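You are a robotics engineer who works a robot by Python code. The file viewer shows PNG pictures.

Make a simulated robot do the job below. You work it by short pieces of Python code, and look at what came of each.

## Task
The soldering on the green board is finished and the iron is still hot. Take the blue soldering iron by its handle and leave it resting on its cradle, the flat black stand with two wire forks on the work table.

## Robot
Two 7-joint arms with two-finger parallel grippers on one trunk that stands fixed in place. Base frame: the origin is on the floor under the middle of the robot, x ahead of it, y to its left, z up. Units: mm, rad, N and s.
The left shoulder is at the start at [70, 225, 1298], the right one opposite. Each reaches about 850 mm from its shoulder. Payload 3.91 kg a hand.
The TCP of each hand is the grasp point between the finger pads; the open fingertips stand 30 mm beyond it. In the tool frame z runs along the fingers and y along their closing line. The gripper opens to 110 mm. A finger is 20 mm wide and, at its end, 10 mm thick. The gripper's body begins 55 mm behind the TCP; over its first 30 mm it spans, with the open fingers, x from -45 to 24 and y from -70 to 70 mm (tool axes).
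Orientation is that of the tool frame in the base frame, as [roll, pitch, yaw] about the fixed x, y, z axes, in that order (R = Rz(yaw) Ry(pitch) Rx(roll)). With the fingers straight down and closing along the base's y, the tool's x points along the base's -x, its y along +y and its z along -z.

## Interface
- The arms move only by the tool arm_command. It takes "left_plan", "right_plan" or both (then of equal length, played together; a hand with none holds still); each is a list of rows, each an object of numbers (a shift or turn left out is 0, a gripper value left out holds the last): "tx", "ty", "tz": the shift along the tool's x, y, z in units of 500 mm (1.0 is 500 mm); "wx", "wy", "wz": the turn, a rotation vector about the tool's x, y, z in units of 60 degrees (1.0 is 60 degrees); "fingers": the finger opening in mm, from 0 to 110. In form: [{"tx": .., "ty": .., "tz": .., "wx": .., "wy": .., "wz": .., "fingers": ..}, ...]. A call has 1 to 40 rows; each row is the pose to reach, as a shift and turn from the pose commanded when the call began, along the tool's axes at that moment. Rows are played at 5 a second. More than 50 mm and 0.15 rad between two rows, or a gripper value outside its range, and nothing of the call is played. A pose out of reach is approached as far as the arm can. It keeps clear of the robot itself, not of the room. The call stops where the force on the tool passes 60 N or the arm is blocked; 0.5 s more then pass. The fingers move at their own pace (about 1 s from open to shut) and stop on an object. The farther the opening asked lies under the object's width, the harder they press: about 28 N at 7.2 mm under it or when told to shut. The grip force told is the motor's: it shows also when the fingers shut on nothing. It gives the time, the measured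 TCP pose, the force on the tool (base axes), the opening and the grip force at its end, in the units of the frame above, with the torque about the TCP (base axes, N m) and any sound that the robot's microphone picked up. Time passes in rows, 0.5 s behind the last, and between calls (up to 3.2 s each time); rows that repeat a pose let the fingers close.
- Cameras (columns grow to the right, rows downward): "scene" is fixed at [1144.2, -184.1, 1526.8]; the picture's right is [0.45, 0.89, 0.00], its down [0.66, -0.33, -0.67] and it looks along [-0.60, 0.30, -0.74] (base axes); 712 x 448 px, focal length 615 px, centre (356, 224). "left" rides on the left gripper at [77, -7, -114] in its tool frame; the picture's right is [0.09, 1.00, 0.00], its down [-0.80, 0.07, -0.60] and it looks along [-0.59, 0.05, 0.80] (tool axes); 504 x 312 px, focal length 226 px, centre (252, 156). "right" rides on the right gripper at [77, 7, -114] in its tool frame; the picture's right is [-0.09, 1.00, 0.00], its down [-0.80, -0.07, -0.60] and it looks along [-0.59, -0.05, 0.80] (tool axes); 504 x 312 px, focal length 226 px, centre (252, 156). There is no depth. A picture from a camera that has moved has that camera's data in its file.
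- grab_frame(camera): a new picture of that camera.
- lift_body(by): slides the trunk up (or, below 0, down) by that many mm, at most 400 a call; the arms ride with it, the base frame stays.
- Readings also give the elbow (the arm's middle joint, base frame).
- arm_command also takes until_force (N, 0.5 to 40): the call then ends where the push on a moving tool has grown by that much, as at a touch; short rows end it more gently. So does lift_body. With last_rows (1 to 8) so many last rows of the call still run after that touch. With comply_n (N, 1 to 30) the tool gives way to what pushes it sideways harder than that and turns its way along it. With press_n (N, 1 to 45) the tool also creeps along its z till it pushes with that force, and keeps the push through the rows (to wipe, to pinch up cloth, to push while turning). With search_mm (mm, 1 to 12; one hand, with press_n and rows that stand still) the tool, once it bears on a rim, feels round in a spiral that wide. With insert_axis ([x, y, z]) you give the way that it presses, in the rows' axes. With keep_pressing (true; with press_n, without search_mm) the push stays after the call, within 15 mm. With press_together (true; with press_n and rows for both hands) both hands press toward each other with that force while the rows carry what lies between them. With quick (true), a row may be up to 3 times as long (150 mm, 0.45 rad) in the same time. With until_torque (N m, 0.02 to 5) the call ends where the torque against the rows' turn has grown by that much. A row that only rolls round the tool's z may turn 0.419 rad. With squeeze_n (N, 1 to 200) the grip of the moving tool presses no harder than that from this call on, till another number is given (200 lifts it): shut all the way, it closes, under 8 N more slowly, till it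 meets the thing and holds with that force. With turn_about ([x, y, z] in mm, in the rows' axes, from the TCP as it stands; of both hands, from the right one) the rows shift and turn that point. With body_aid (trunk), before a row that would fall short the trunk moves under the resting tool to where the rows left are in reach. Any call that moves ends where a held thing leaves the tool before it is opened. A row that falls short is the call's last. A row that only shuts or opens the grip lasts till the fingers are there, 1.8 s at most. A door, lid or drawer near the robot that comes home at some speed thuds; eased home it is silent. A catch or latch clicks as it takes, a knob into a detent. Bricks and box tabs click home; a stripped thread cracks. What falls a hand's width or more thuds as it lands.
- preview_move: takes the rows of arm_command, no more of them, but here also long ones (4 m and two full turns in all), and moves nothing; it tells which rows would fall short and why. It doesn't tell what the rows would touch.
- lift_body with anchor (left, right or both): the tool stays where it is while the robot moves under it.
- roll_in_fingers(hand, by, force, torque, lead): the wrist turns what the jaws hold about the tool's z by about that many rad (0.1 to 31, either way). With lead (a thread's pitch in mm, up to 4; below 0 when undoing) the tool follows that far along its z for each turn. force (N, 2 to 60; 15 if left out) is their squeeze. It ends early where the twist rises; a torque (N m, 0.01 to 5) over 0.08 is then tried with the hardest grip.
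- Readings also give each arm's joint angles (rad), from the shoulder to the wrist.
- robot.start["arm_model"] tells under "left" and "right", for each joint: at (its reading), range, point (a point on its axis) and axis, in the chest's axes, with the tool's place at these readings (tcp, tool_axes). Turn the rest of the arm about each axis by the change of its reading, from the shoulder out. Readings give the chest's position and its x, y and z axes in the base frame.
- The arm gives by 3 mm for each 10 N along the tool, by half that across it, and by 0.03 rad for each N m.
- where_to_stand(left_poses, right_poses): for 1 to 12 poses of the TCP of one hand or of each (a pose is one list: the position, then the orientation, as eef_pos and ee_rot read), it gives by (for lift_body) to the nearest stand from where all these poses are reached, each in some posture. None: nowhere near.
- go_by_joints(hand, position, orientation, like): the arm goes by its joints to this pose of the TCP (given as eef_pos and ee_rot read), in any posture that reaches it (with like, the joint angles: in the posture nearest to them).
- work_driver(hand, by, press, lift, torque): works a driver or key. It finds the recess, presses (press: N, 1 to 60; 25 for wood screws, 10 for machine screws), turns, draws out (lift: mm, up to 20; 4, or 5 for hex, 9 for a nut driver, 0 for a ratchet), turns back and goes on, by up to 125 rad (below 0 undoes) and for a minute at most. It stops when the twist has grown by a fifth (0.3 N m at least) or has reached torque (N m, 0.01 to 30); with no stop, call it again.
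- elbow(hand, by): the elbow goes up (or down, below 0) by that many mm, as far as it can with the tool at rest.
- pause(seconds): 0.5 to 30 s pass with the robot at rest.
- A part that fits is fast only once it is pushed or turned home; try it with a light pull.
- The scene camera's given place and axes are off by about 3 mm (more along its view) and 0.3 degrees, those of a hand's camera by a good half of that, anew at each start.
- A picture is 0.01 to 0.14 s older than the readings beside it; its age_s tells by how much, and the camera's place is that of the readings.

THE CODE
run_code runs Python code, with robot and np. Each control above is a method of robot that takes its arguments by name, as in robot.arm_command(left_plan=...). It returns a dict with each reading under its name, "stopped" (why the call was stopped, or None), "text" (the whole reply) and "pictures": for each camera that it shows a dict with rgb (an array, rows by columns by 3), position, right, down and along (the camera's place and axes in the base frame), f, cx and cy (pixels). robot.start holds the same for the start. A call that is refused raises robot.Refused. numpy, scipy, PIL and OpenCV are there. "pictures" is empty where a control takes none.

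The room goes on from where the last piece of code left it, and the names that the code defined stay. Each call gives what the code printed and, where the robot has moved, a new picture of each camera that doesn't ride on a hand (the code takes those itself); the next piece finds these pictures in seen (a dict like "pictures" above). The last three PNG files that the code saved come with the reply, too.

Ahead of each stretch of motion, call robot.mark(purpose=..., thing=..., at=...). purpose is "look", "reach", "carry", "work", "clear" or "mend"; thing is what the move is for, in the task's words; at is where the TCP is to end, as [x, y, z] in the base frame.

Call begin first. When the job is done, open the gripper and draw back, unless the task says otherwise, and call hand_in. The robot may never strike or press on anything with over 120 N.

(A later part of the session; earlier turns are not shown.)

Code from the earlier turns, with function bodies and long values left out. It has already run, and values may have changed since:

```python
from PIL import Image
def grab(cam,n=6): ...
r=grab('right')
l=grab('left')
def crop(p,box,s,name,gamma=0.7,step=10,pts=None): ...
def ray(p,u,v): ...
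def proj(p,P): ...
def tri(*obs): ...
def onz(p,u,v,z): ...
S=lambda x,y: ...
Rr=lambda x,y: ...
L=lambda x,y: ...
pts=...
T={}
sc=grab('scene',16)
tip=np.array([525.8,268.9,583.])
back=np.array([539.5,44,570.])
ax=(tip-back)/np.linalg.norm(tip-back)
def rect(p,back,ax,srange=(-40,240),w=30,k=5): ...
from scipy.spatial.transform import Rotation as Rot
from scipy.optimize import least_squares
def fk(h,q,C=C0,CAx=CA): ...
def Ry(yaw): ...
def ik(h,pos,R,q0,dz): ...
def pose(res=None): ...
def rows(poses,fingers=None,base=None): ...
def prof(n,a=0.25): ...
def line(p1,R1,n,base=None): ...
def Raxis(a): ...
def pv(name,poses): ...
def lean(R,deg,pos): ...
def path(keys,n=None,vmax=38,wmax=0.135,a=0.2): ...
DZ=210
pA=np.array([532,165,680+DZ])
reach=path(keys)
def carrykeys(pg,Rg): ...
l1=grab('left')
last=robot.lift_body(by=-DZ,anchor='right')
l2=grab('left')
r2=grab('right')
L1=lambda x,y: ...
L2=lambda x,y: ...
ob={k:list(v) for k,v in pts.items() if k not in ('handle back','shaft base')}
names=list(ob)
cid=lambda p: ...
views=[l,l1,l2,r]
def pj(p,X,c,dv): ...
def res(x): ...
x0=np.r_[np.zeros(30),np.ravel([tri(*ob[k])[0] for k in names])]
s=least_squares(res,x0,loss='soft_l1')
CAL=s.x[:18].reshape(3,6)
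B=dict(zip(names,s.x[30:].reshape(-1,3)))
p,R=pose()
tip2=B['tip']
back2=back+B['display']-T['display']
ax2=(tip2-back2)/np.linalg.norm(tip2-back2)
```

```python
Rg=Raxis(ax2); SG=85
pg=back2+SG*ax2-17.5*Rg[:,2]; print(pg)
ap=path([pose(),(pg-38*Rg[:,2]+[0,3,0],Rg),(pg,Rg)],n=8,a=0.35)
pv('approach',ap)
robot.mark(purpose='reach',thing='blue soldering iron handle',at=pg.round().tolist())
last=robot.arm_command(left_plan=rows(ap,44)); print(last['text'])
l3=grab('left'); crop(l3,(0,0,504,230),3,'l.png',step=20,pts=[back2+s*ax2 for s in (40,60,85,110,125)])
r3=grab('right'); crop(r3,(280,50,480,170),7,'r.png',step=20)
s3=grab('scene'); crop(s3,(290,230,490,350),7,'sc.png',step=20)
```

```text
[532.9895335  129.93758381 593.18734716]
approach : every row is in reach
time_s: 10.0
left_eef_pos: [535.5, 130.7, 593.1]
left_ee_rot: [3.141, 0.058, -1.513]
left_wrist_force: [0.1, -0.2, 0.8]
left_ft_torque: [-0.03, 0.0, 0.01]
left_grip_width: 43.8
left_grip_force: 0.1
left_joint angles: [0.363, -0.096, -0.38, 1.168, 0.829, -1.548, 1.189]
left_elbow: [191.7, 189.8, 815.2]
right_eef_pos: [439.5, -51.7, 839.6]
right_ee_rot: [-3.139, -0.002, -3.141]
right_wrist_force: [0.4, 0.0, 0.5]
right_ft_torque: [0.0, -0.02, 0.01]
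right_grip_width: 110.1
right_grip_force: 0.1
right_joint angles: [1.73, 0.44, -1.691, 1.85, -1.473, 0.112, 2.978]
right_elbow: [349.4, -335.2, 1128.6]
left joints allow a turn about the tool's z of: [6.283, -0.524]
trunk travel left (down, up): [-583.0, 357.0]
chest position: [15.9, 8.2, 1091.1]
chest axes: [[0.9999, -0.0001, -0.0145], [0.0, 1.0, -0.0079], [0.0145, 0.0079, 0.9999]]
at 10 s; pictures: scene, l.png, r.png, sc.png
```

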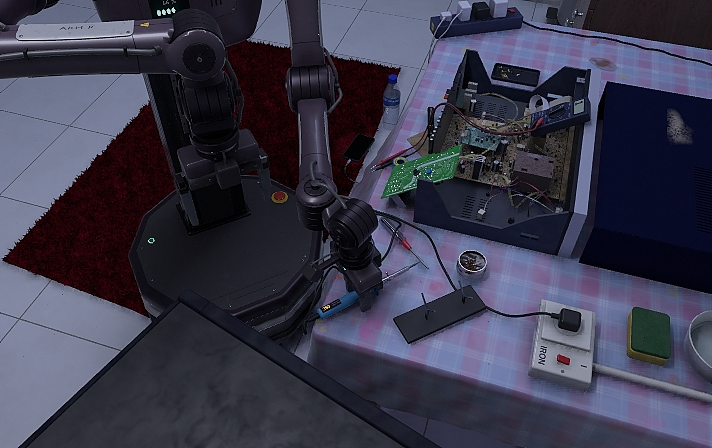

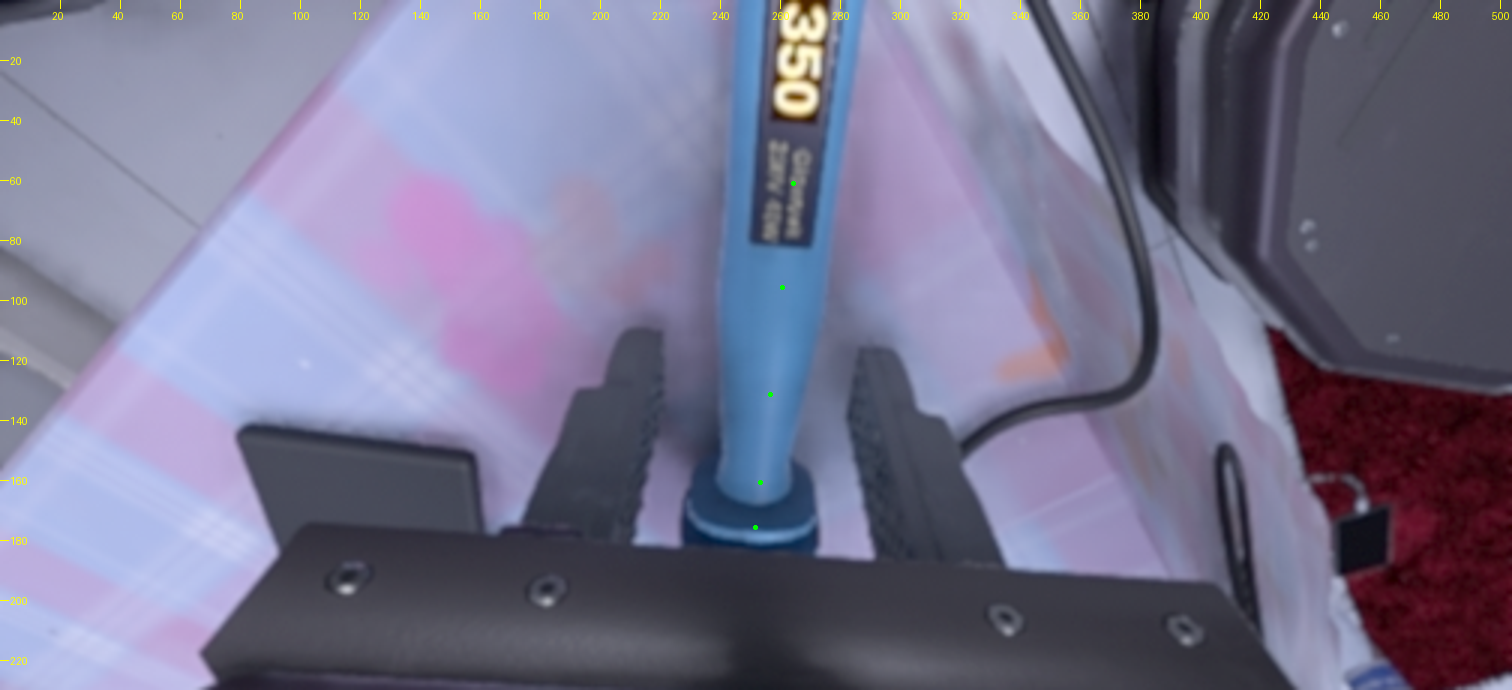

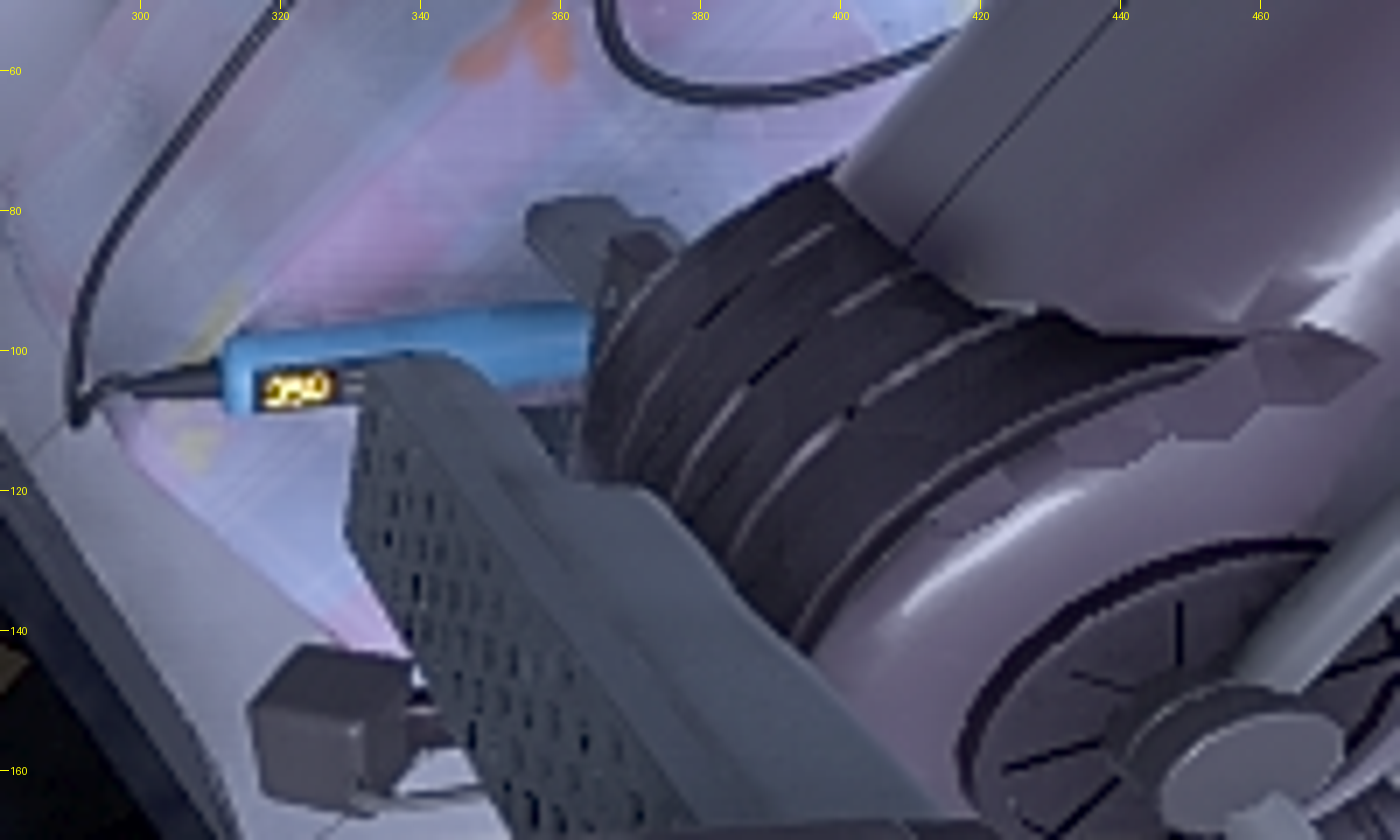

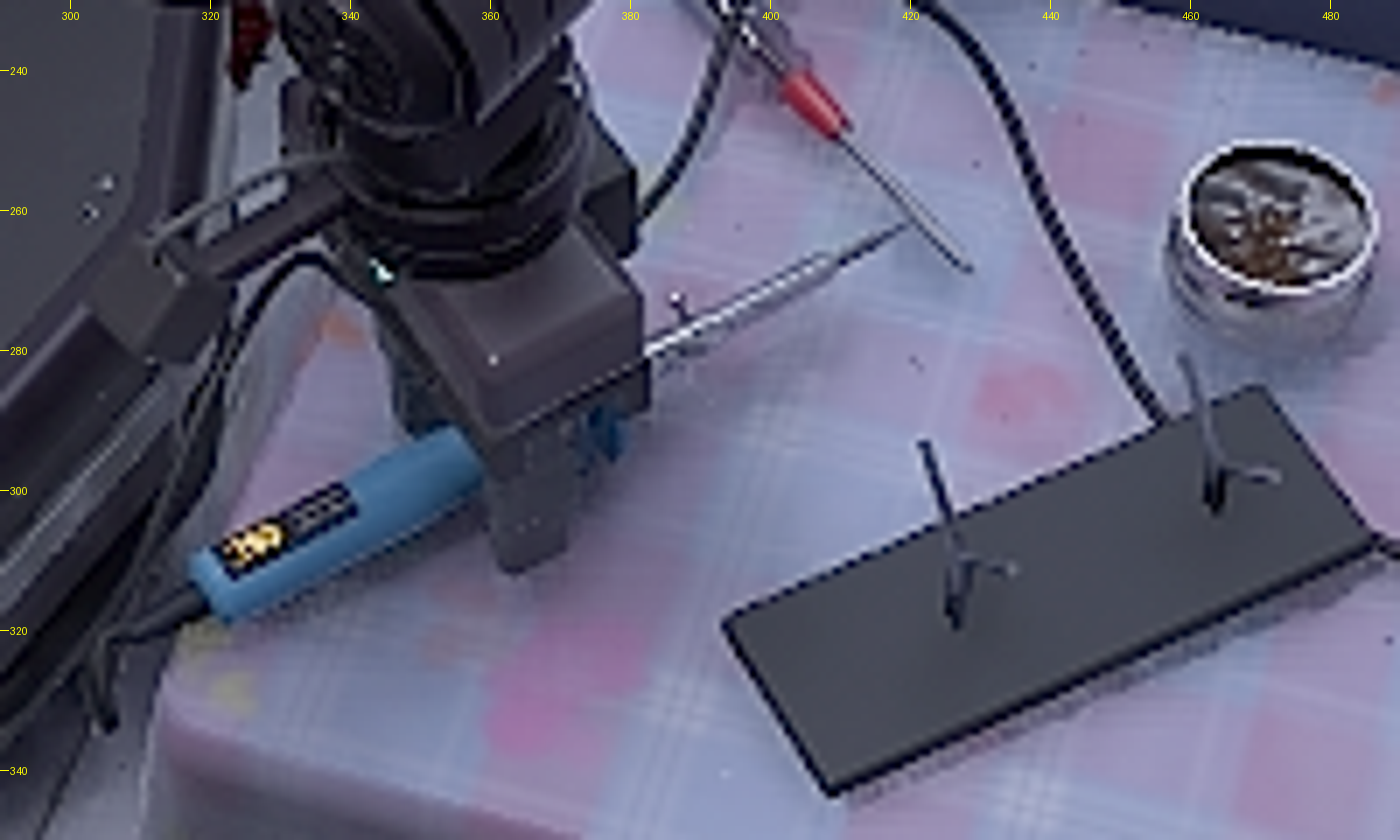

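```python
Rp=Raxis([0,-1,0.017])
def carrykeys(pg,Rg,k=1.0,z=695):
    return [(pg,Rg),(pg+[1,1,45],Rg),([552,160,z-12],lean(Ry(240),9*k,[552,160])),([585,215,z],lean(Ry(182),15*k,[585,215])),([620,258,z],lean(Ry(125),8*k,[620,258])),([635.6,278,672],Rp)]
for k in (0.6,1,1.4):
  for z in (675,695):
    cp=path(carrykeys(*pose(),k,z)); pv(f'{k} {z} {len(cp)}',cp+[(np.array([635.6,278,645]),Rp),(np.array([635.6,278,618]),Rp)])
```

```text
0.6 675 32 : every row is in reach
0.6 695 32 : every row is in reach
1 675 32 : every row is in reach
1 695 32 : every row is in reach
1.4 675 33 : every row is in reach
1.4 695 33 : every row is in reach
at 10 s; pictures: scene
```

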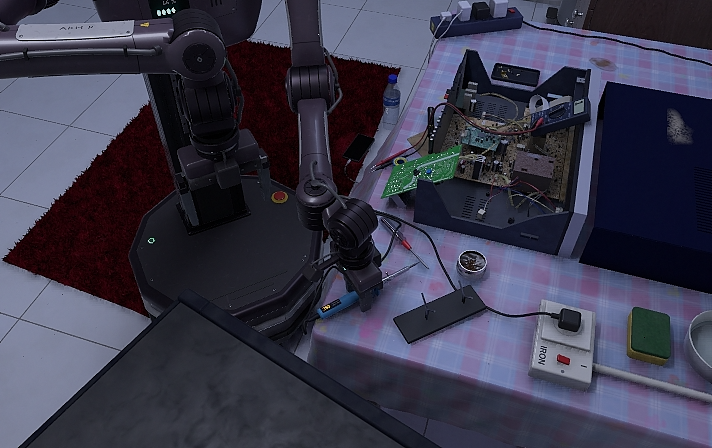

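```python
robot.mark(purpose='reach',thing='blue soldering iron handle',at=pose()[0].tolist())
last=robot.arm_command(left_plan=[{'fingers':0}]); print(last['text'])
l4=grab('left'); p,R=pose(); crop(l4,(0,0,504,230),3,'l.png',step=20,pts=[p+R@[85-s,0,17.5] for s in (20,40,60,85,110,125)])
s4=grab('scene'); crop(s4,(290,230,490,350),7,'sc.png',step=20,pts=[p+R@[85-s,0,17.5] for s in (0,225)])
G=pose()
```

```text
time_s: 11.2
left_eef_pos: [535.2, 130.3, 593.3]
left_ee_rot: [-3.137, 0.061, -1.512]
left_wrist_force: [0.1, -0.7, 2.2]
left_mean force: [0.0, -0.2, 0.29]
left_ft_torque: [-0.03, -0.04, 0.01]
left_grip_width: 18.5
left_grip_force: 27.8
left_joint angles: [0.361, -0.096, -0.387, 1.169, 0.834, -1.546, 1.192]
left_elbow: [191.7, 189.8, 815.2]
right_eef_pos: [439.4, -51.7, 839.5]
right_ee_rot: [-3.139, -0.002, -3.141]
right_wrist_force: [-0.6, 0.0, 0.5]
right_mean force: [-0.05, -0.16, -0.32]
right_ft_torque: [0.01, 0.03, 0.02]
right_grip_width: 110.1
right_grip_force: 0.0
right_joint angles: [1.73, 0.44, -1.693, 1.85, -1.471, 0.112, 2.978]
right_elbow: [349.4, -335.2, 1128.6]
left joints allow a turn about the tool's z of: [6.283, -0.524]
trunk travel left (down, up): [-583.0, 357.0]
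chest position: [15.7, 8.2, 1091.1]
chest axes: [[0.9999, -0.0001, -0.0144], [0.0, 1.0, -0.0079], [0.0144, 0.0079, 0.9999]]
at 11 s; pictures: scene, l.png, sc.png
```

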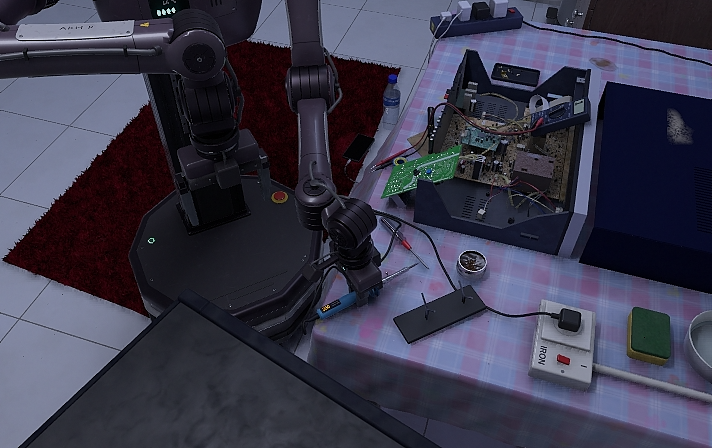

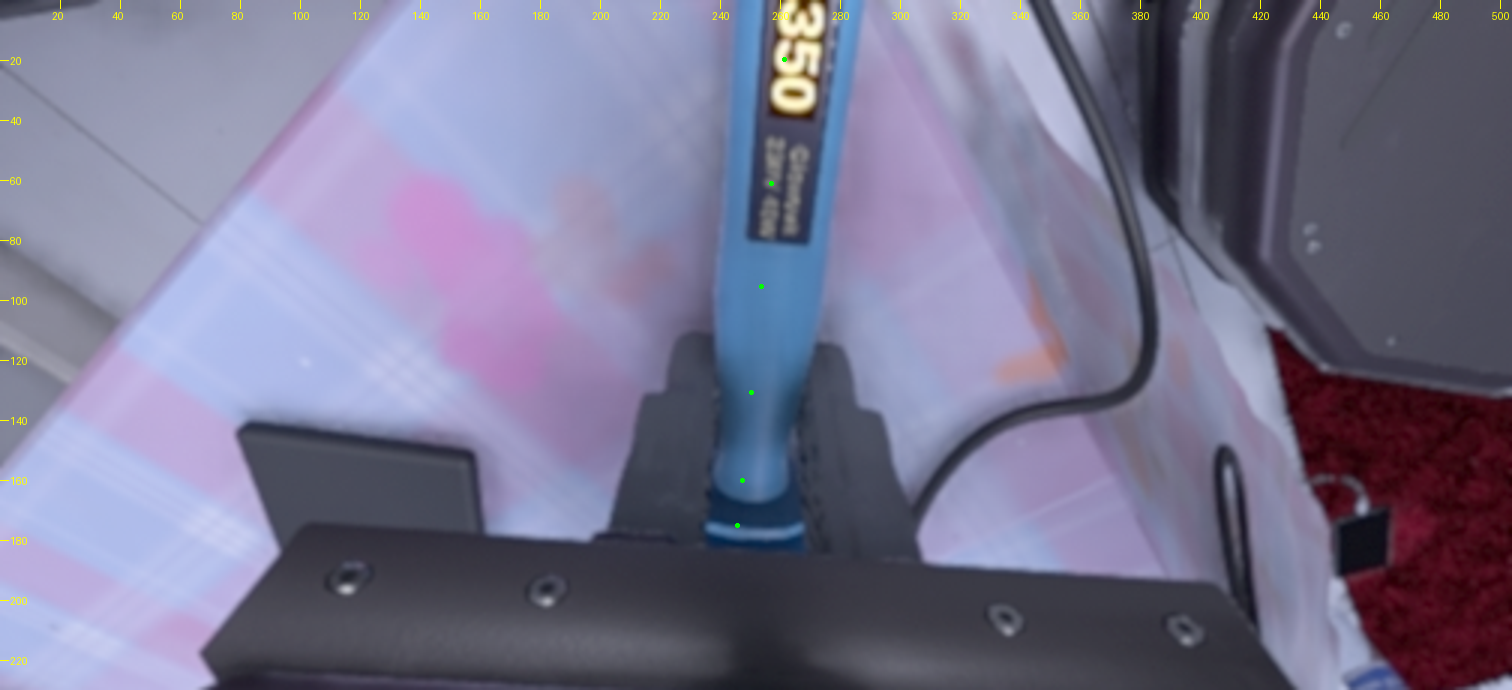

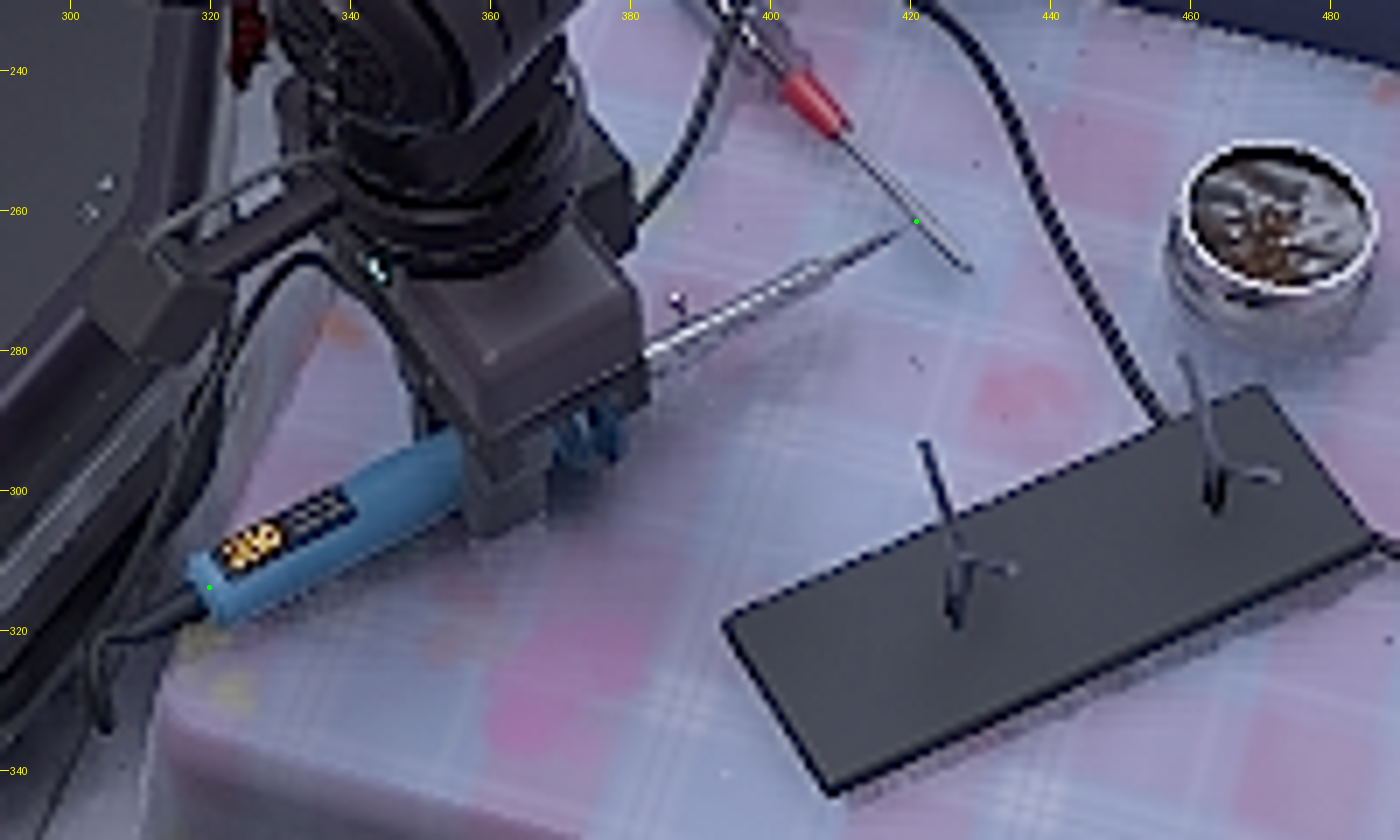

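```python
cp=path(carrykeys(*pose(),0.85,692))
robot.mark(purpose='carry',thing='blue soldering iron to its cradle',at=[636,278,672])
last=robot.arm_command(left_plan=rows(cp)); print(last['text'])
p,R=pose()
l5=grab('left'); crop(l5,(0,0,504,230),3,'l.png',step=20,pts=[p+R@[85-s,0,17.5] for s in (20,40,60,85,110,125)]+[B[k] for k in B if k[:2] in('f1','f2')])
s5=grab('scene'); crop(s5,(310,170,550,360),6,'sc.png',step=20,pts=[p+R@[85-s,0,17.5] for s in (0,225)])
r5=grab('right'); crop(r5,(254,0,504,190),5,'r.png',step=20,pts=[p+R@[85-s,0,17.5] for s in (0,225)])
```

```text
time_s: 17.8
left_eef_pos: [635.8, 279.6, 671.5]
left_ee_rot: [-3.134, 0.015, 1.574]
left_wrist_force: [0.7, -0.6, -0.7]
left_ft_torque: [0.02, 0.03, 0.02]
left_grip_width: 18.5
left_grip_force: 27.4
left_joint angles: [0.7, 0.093, 0.176, 0.915, -0.696, -1.625, -1.065]
left_elbow: [277.1, 258.3, 870.8]
right_eef_pos: [439.5, -51.6, 839.5]
right_ee_rot: [-3.139, -0.002, -3.141]
right_wrist_force: [1.1, -0.2, 0.7]
right_ft_torque: [-0.01, 0.01, -0.01]
right_grip_width: 110.1
right_grip_force: 0.1
right_joint angles: [1.73, 0.443, -1.691, 1.854, -1.471, 0.112, 2.979]
right_elbow: [347.5, -335.9, 1132.1]
left joints allow a turn about the tool's z of: [2.618, -5.934]
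trunk travel left (down, up): [-583.0, 357.0]
chest position: [15.9, 10.1, 1090.9]
chest axes: [[0.9999, -0.0001, -0.0151], [0.0, 1.0, -0.0088], [0.0151, 0.0088, 0.9998]]
at 18 s; pictures: scene, l.png, sc.png, r.png
```

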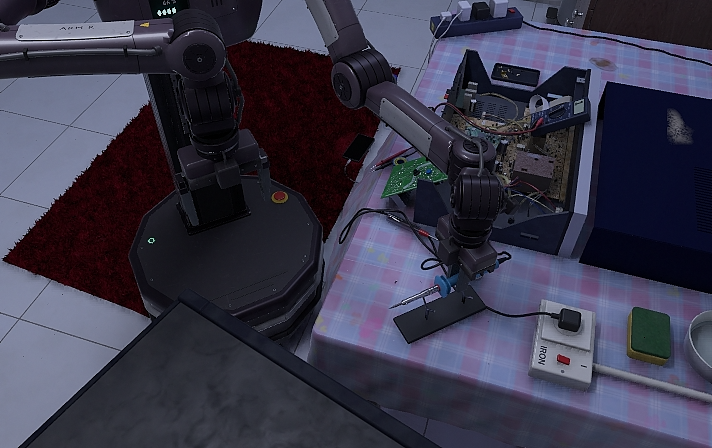

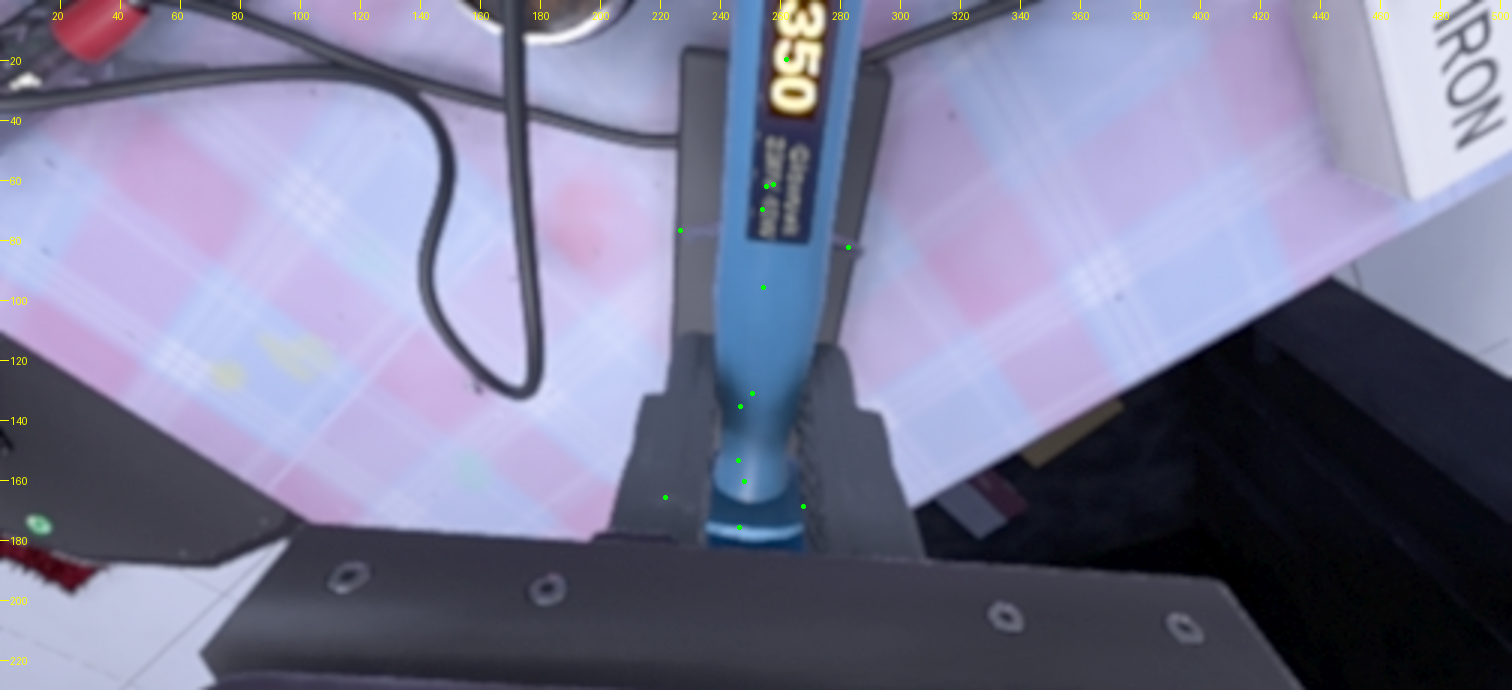

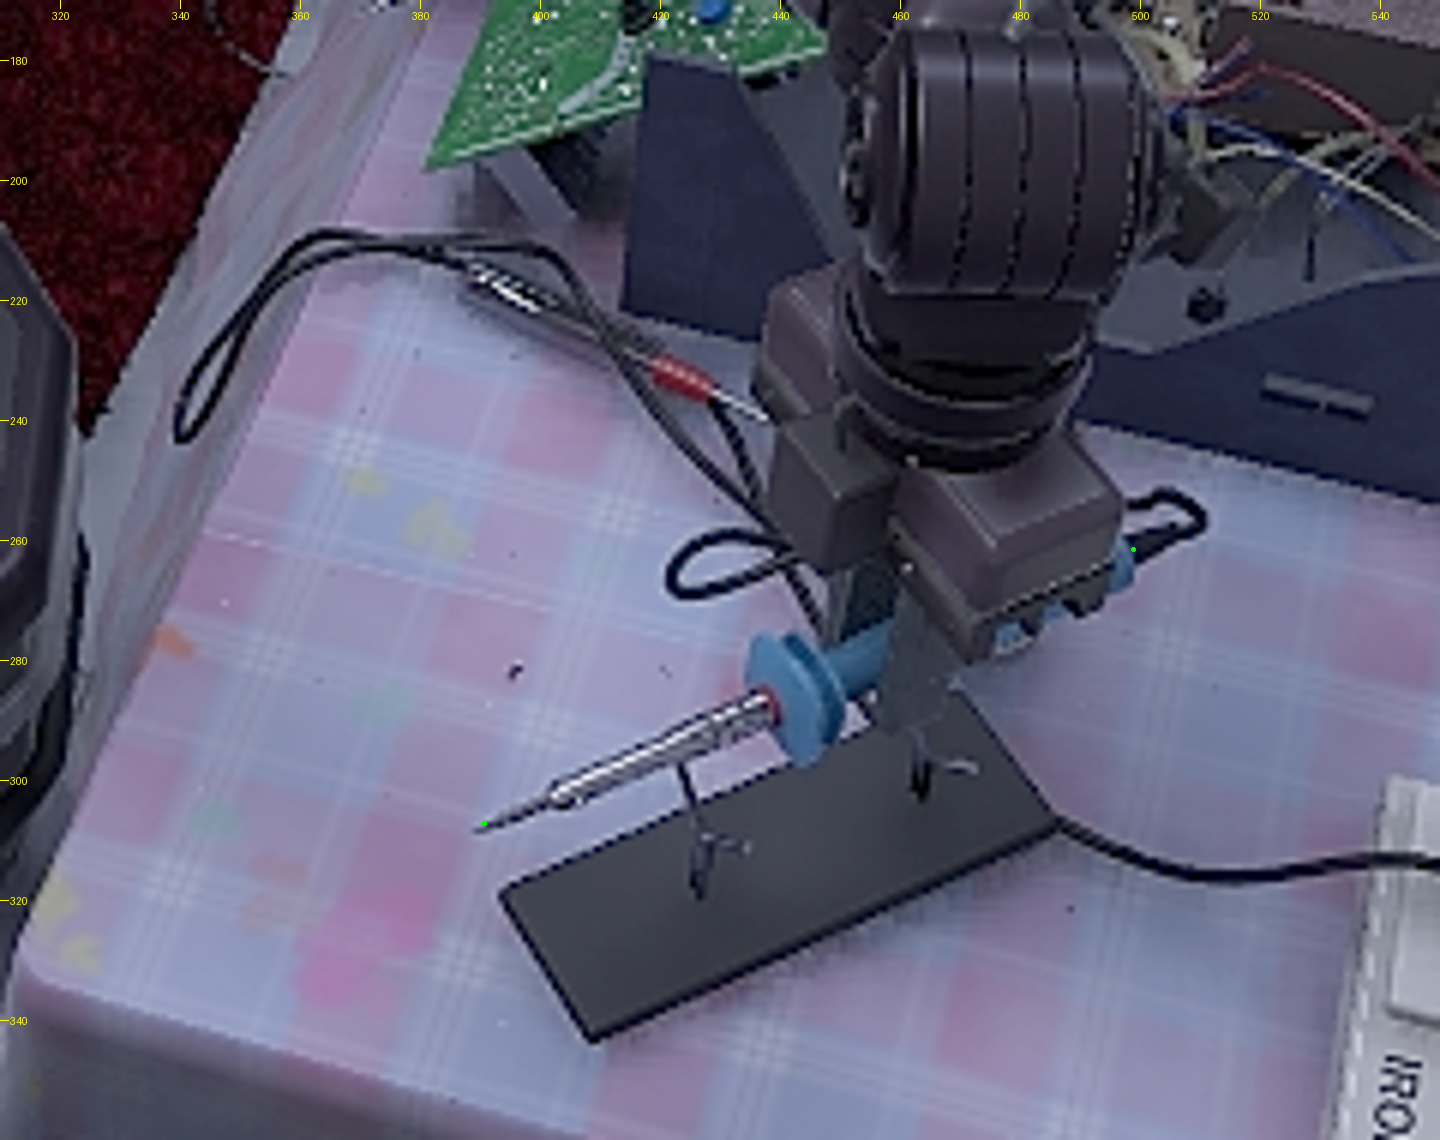

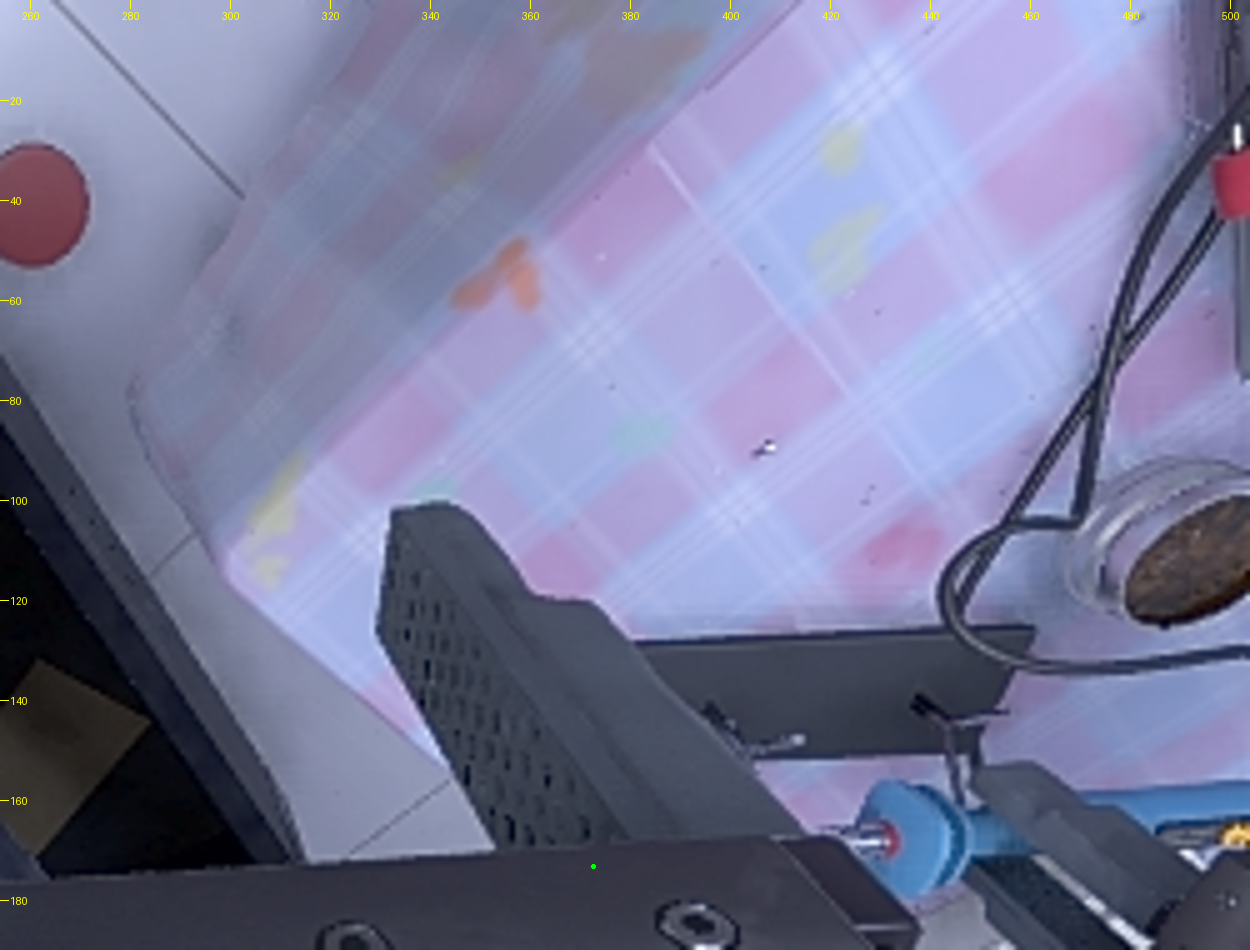

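```python
S5=lambda x,y:(s5,310+x/6,170+y/6); R5=lambda x,y:(r5,254+x/5,y/5); L5=lambda x,y:(l5,x/3,y/3)
a0=onz(sc,381.7,219.3,567); b0=onz(sc,409.7,248.9,567)
print('before',a0,b0,np.degrees(np.arctan2(*(b0-a0)[[1,0]])))
print('red end now',tri(S5(712,392),R5(1240,216)),'red back',tri(S5(655,368),R5(1238,155),L5(72,44)))
for z in (567,572):
    a1=onz(*S5(468,272),567); b1=onz(*S5(712,392),z)
    print('now',a1,b1,np.degrees(np.arctan2(*(b1-a1)[[1,0]])),np.linalg.norm(a1-a0),np.linalg.norm(b1-b0))
print('screw',tri(S5(516,671),R5(765,449),L5(481,386)))
print('cord loop',tri(S5(672,585),R5(945,610),L5(520,393)))
crop(sc,(360,195,460,280),10,'a.png');crop(s5,(360,195,460,280),10,'b.png')
```

```text
before [379. 264. 567.] [476.7 275.8 567. ] 6.886706565599093
red end now (array([462.9, 329.9, 569.1]), [[0.4, -0.7], [-1.7, 0.3]]) red back (array([444.6, 319.6, 569. ]), [[1.0, -0.9], [-1.7, -0.2], [1.3, 1.7]])
now [375.  281.5 567. ] [462.7 329.3 567. ] 28.592146992353697 17.95132307101624 55.30144663568938
now [375.  281.5 567. ] [466.3 326.6 572. ] 26.28826212490024 17.95132307101624 52.09414554438916
screw (array([531.9, 214.9, 557.7]), [[0.6, 0.2], [-1.4, 0.8], [-2.3, -0.4]])
cord loop (array([566.3, 250.3, 619. ]), [[1.8, 1.1], [-1.7, 0.3], [-5.3, 1.3]])
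at 18 s; pictures: a.png, b.png
```

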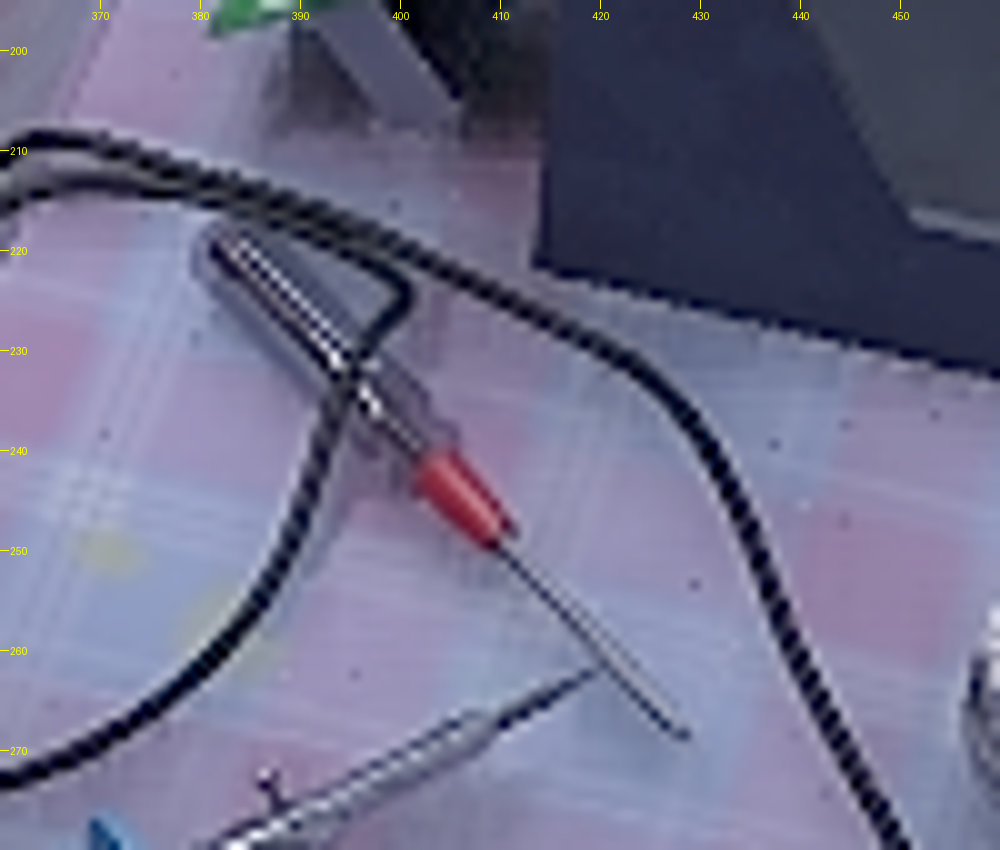

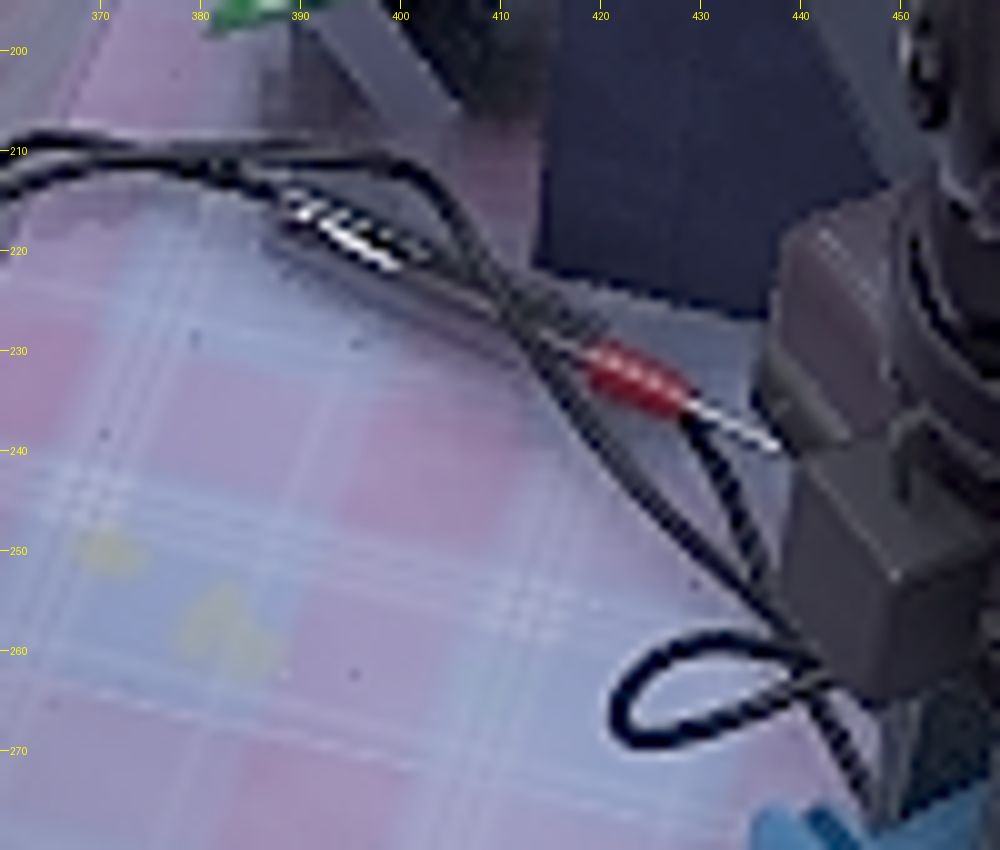

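```python
p0,R0=pose()
ds=line([636,279,632],Rp,8)+[(np.array([636,279,z]),Rp) for z in np.arange(630.5,620,-1.1)]
robot.mark(purpose='carry',thing='blue soldering iron onto its cradle',at=[636,279,625])
last=robot.arm_command(left_plan=rows(ds),until_force=2.5); print(last['text'])
p,R=pose()
l6=grab('left'); crop(l6,(0,0,504,230),3,'l.png',step=20,pts=[B[k] for k in B if k[:2] in('f1','f2')])
s6=grab('scene'); crop(s6,(350,190,530,350),7,'sc.png',step=20,pts=[p+R@[85-s,0,17.5] for s in (0,225)])
r6=grab('right'); crop(r6,(304,0,504,190),6,'r.png',step=20,pts=[p+R@[85-s,0,17.5] for s in (0,225)])
```

```text
time_s: 21.4
left_eef_pos: [635.0, 278.2, 628.3]
left_ee_rot: [-3.139, 0.021, 1.568]
left_wrist_force: [0.0, -0.5, 0.7]
left_ft_torque: [0.01, 0.04, -0.01]
left_grip_width: 18.5
left_grip_force: 27.7
left_joint angles: [0.703, 0.133, 0.075, 0.784, -0.635, -1.464, -1.084]
left_elbow: [278.7, 265.3, 875.6]
right_eef_pos: [439.5, -51.6, 839.5]
right_ee_rot: [-3.139, -0.002, -3.141]
right_wrist_force: [-0.1, -0.1, -0.5]
right_ft_torque: [0.01, 0.02, 0.0]
right_grip_width: 110.1
right_grip_force: 0.1
right_joint angles: [1.73, 0.443, -1.691, 1.854, -1.471, 0.112, 2.979]
right_elbow: [347.5, -335.9, 1132.1]
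left joints allow a turn about the tool's z of: [2.443, -5.76]
trunk travel left (down, up): [-583.0, 357.0]
chest position: [15.9, 10.1, 1090.9]
chest axes: [[0.9999, -0.0002, -0.0151], [0.0, 1.0, -0.0087], [0.0151, 0.0087, 0.9998]]
stopped in row 14 (left hand): the force on the tool changed by as much as was asked; the commanded pose now lies on the row's line, as far along as the tool got
at 21 s; pictures: scene, l.png, sc.png, r.png
```

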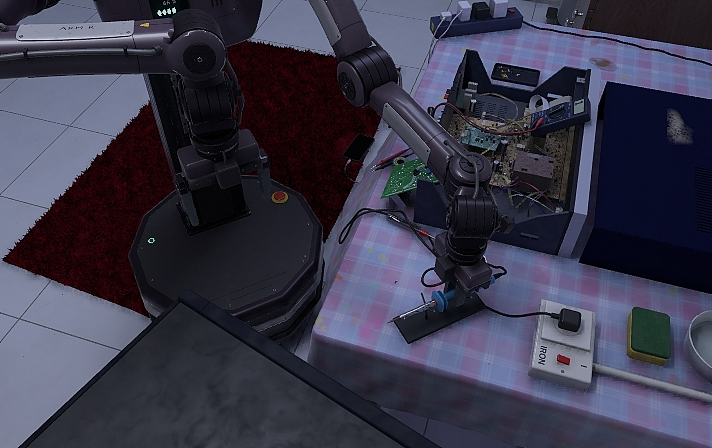

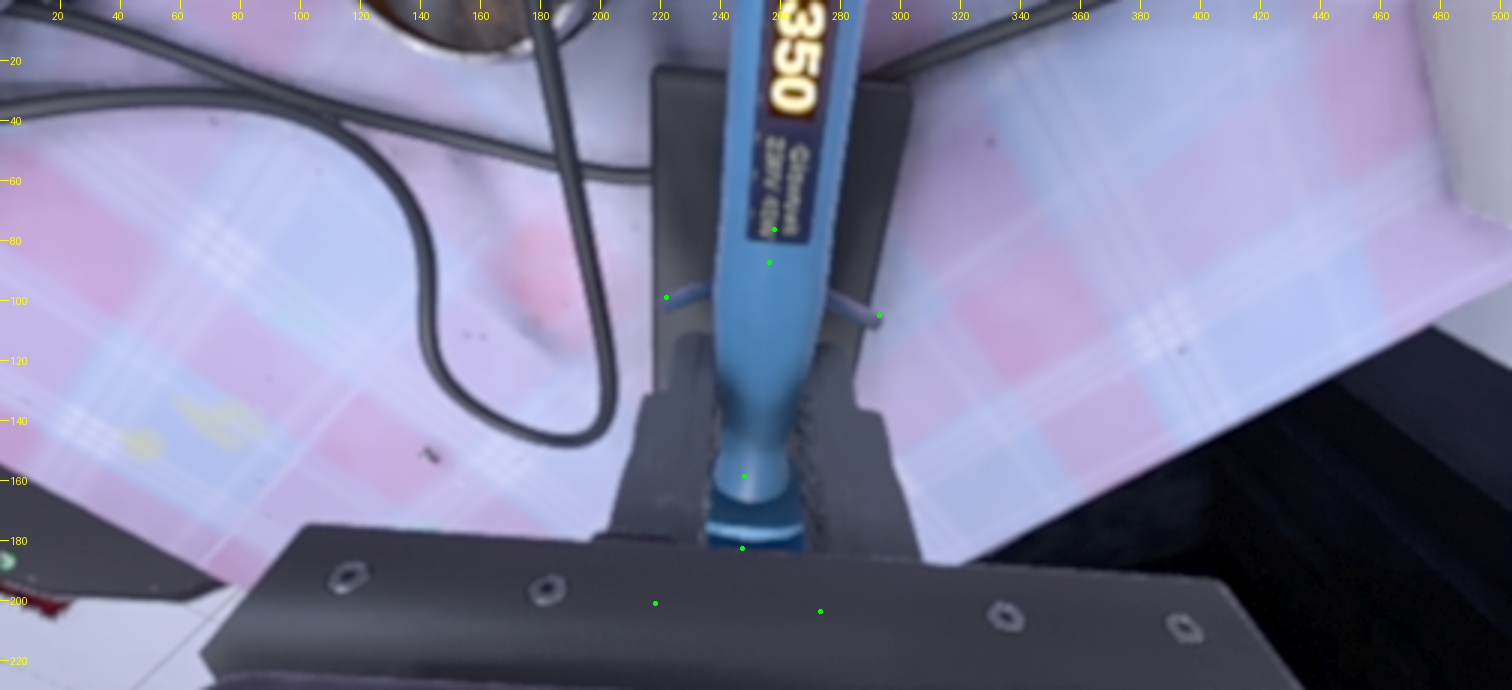

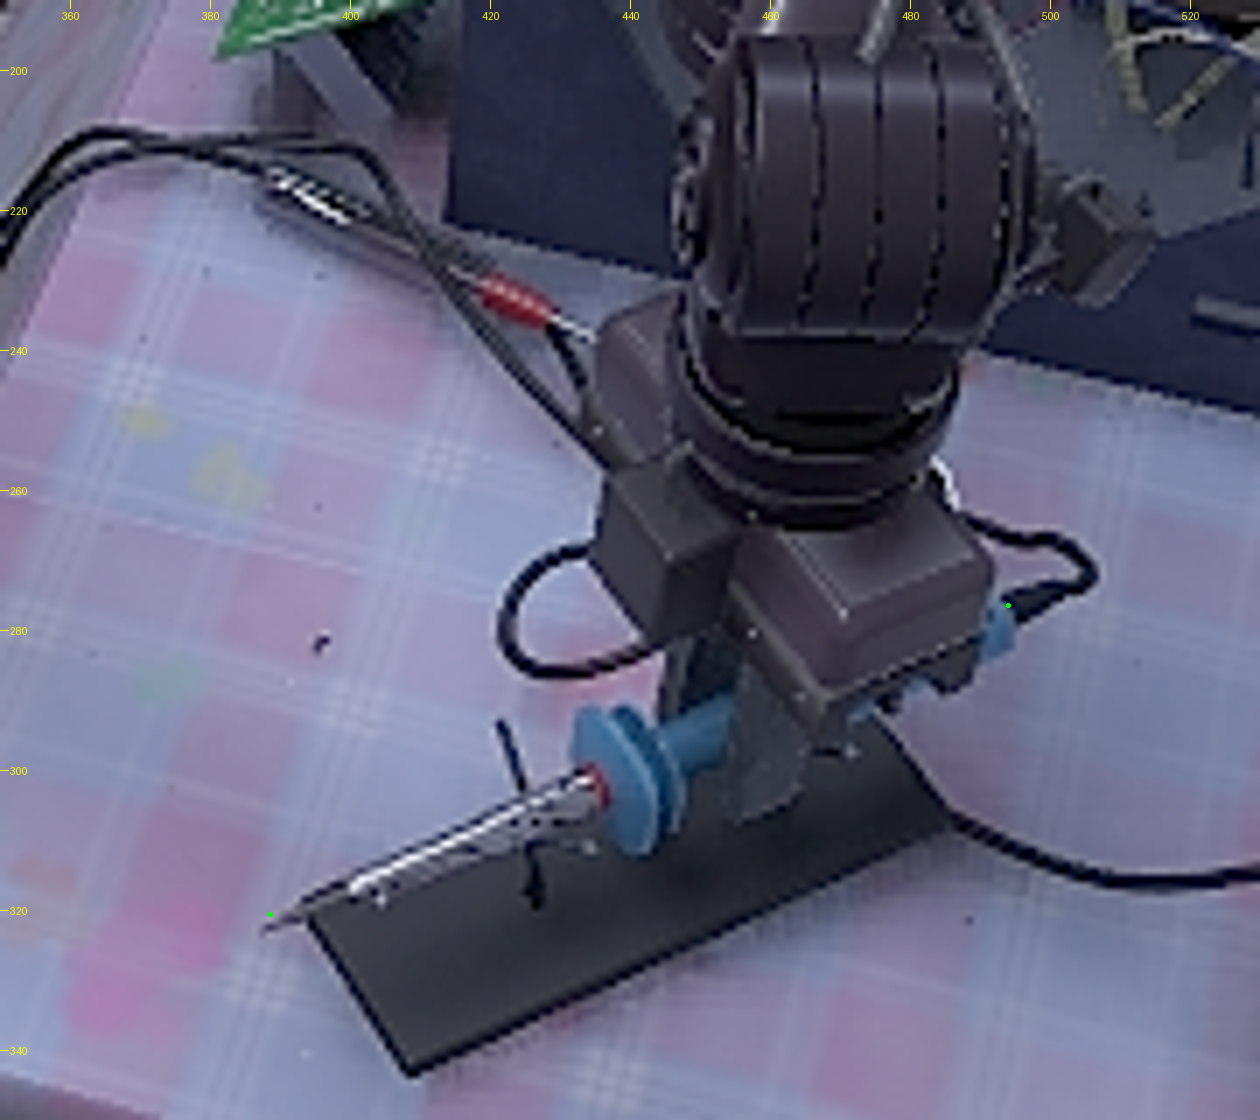

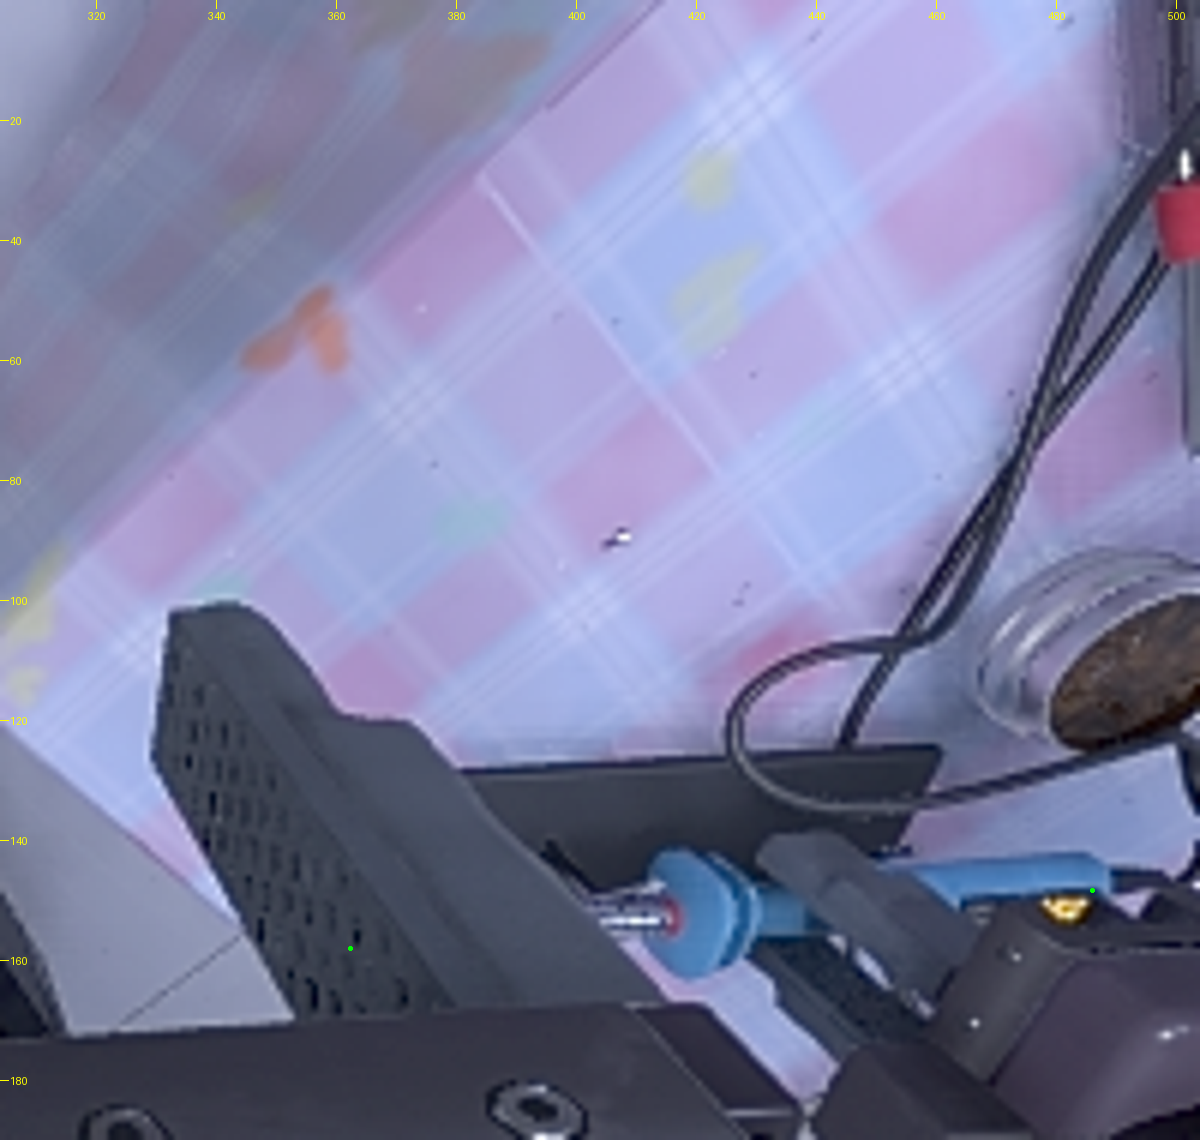

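```python
robot.mark(purpose='clear',thing='blue soldering iron on its cradle',at=pose()[0].tolist())
last=robot.arm_command(left_plan=[{'fingers':23},{'fingers':28},{'fingers':33}]); print(last['text'])
p,R=pose()
l7=grab('left'); crop(l7,(0,0,504,230),3,'l.png',step=20)
s7=grab('scene'); crop(s7,(350,190,530,350),7,'sc.png',step=20,pts=[p+R@[85-s,0,17.5] for s in (0,225)])
r7=grab('right'); crop(r7,(304,0,504,190),6,'r.png',step=20,pts=[p+R@[85-s,0,17.5] for s in (0,225)])
```

```text
time_s: 23.3
left_eef_pos: [634.7, 278.1, 628.5]
left_ee_rot: [-3.141, 0.015, 1.573]
left_wrist_force: [-1.2, -0.9, -0.3]
left_mean force: [0.07, 0.0, 0.05]
left_ft_torque: [0.01, -0.03, 0.01]
left_grip_width: 33.2
left_grip_force: 0.0
left_joint angles: [0.7, 0.133, 0.075, 0.791, -0.635, -1.464, -1.08]
left_elbow: [278.1, 263.1, 872.4]
right_eef_pos: [439.6, -51.6, 839.5]
right_ee_rot: [-3.139, -0.002, -3.141]
right_wrist_force: [-0.5, -0.1, 0.3]
right_mean force: [-0.05, -0.07, -0.05]
right_ft_torque: [0.0, -0.01, 0.02]
right_grip_width: 110.1
right_grip_force: 0.1
right_joint angles: [1.73, 0.443, -1.691, 1.854, -1.471, 0.112, 2.978]
right_elbow: [347.5, -335.9, 1132.1]
left joints allow a turn about the tool's z of: [2.443, -5.76]
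trunk travel left (down, up): [-583.0, 357.0]
chest position: [15.9, 10.1, 1090.9]
chest axes: [[0.9999, -0.0002, -0.0151], [0.0, 1.0, -0.0087], [0.0151, 0.0087, 0.9998]]
at 23 s; pictures: scene, l.png, sc.png, r.png
```

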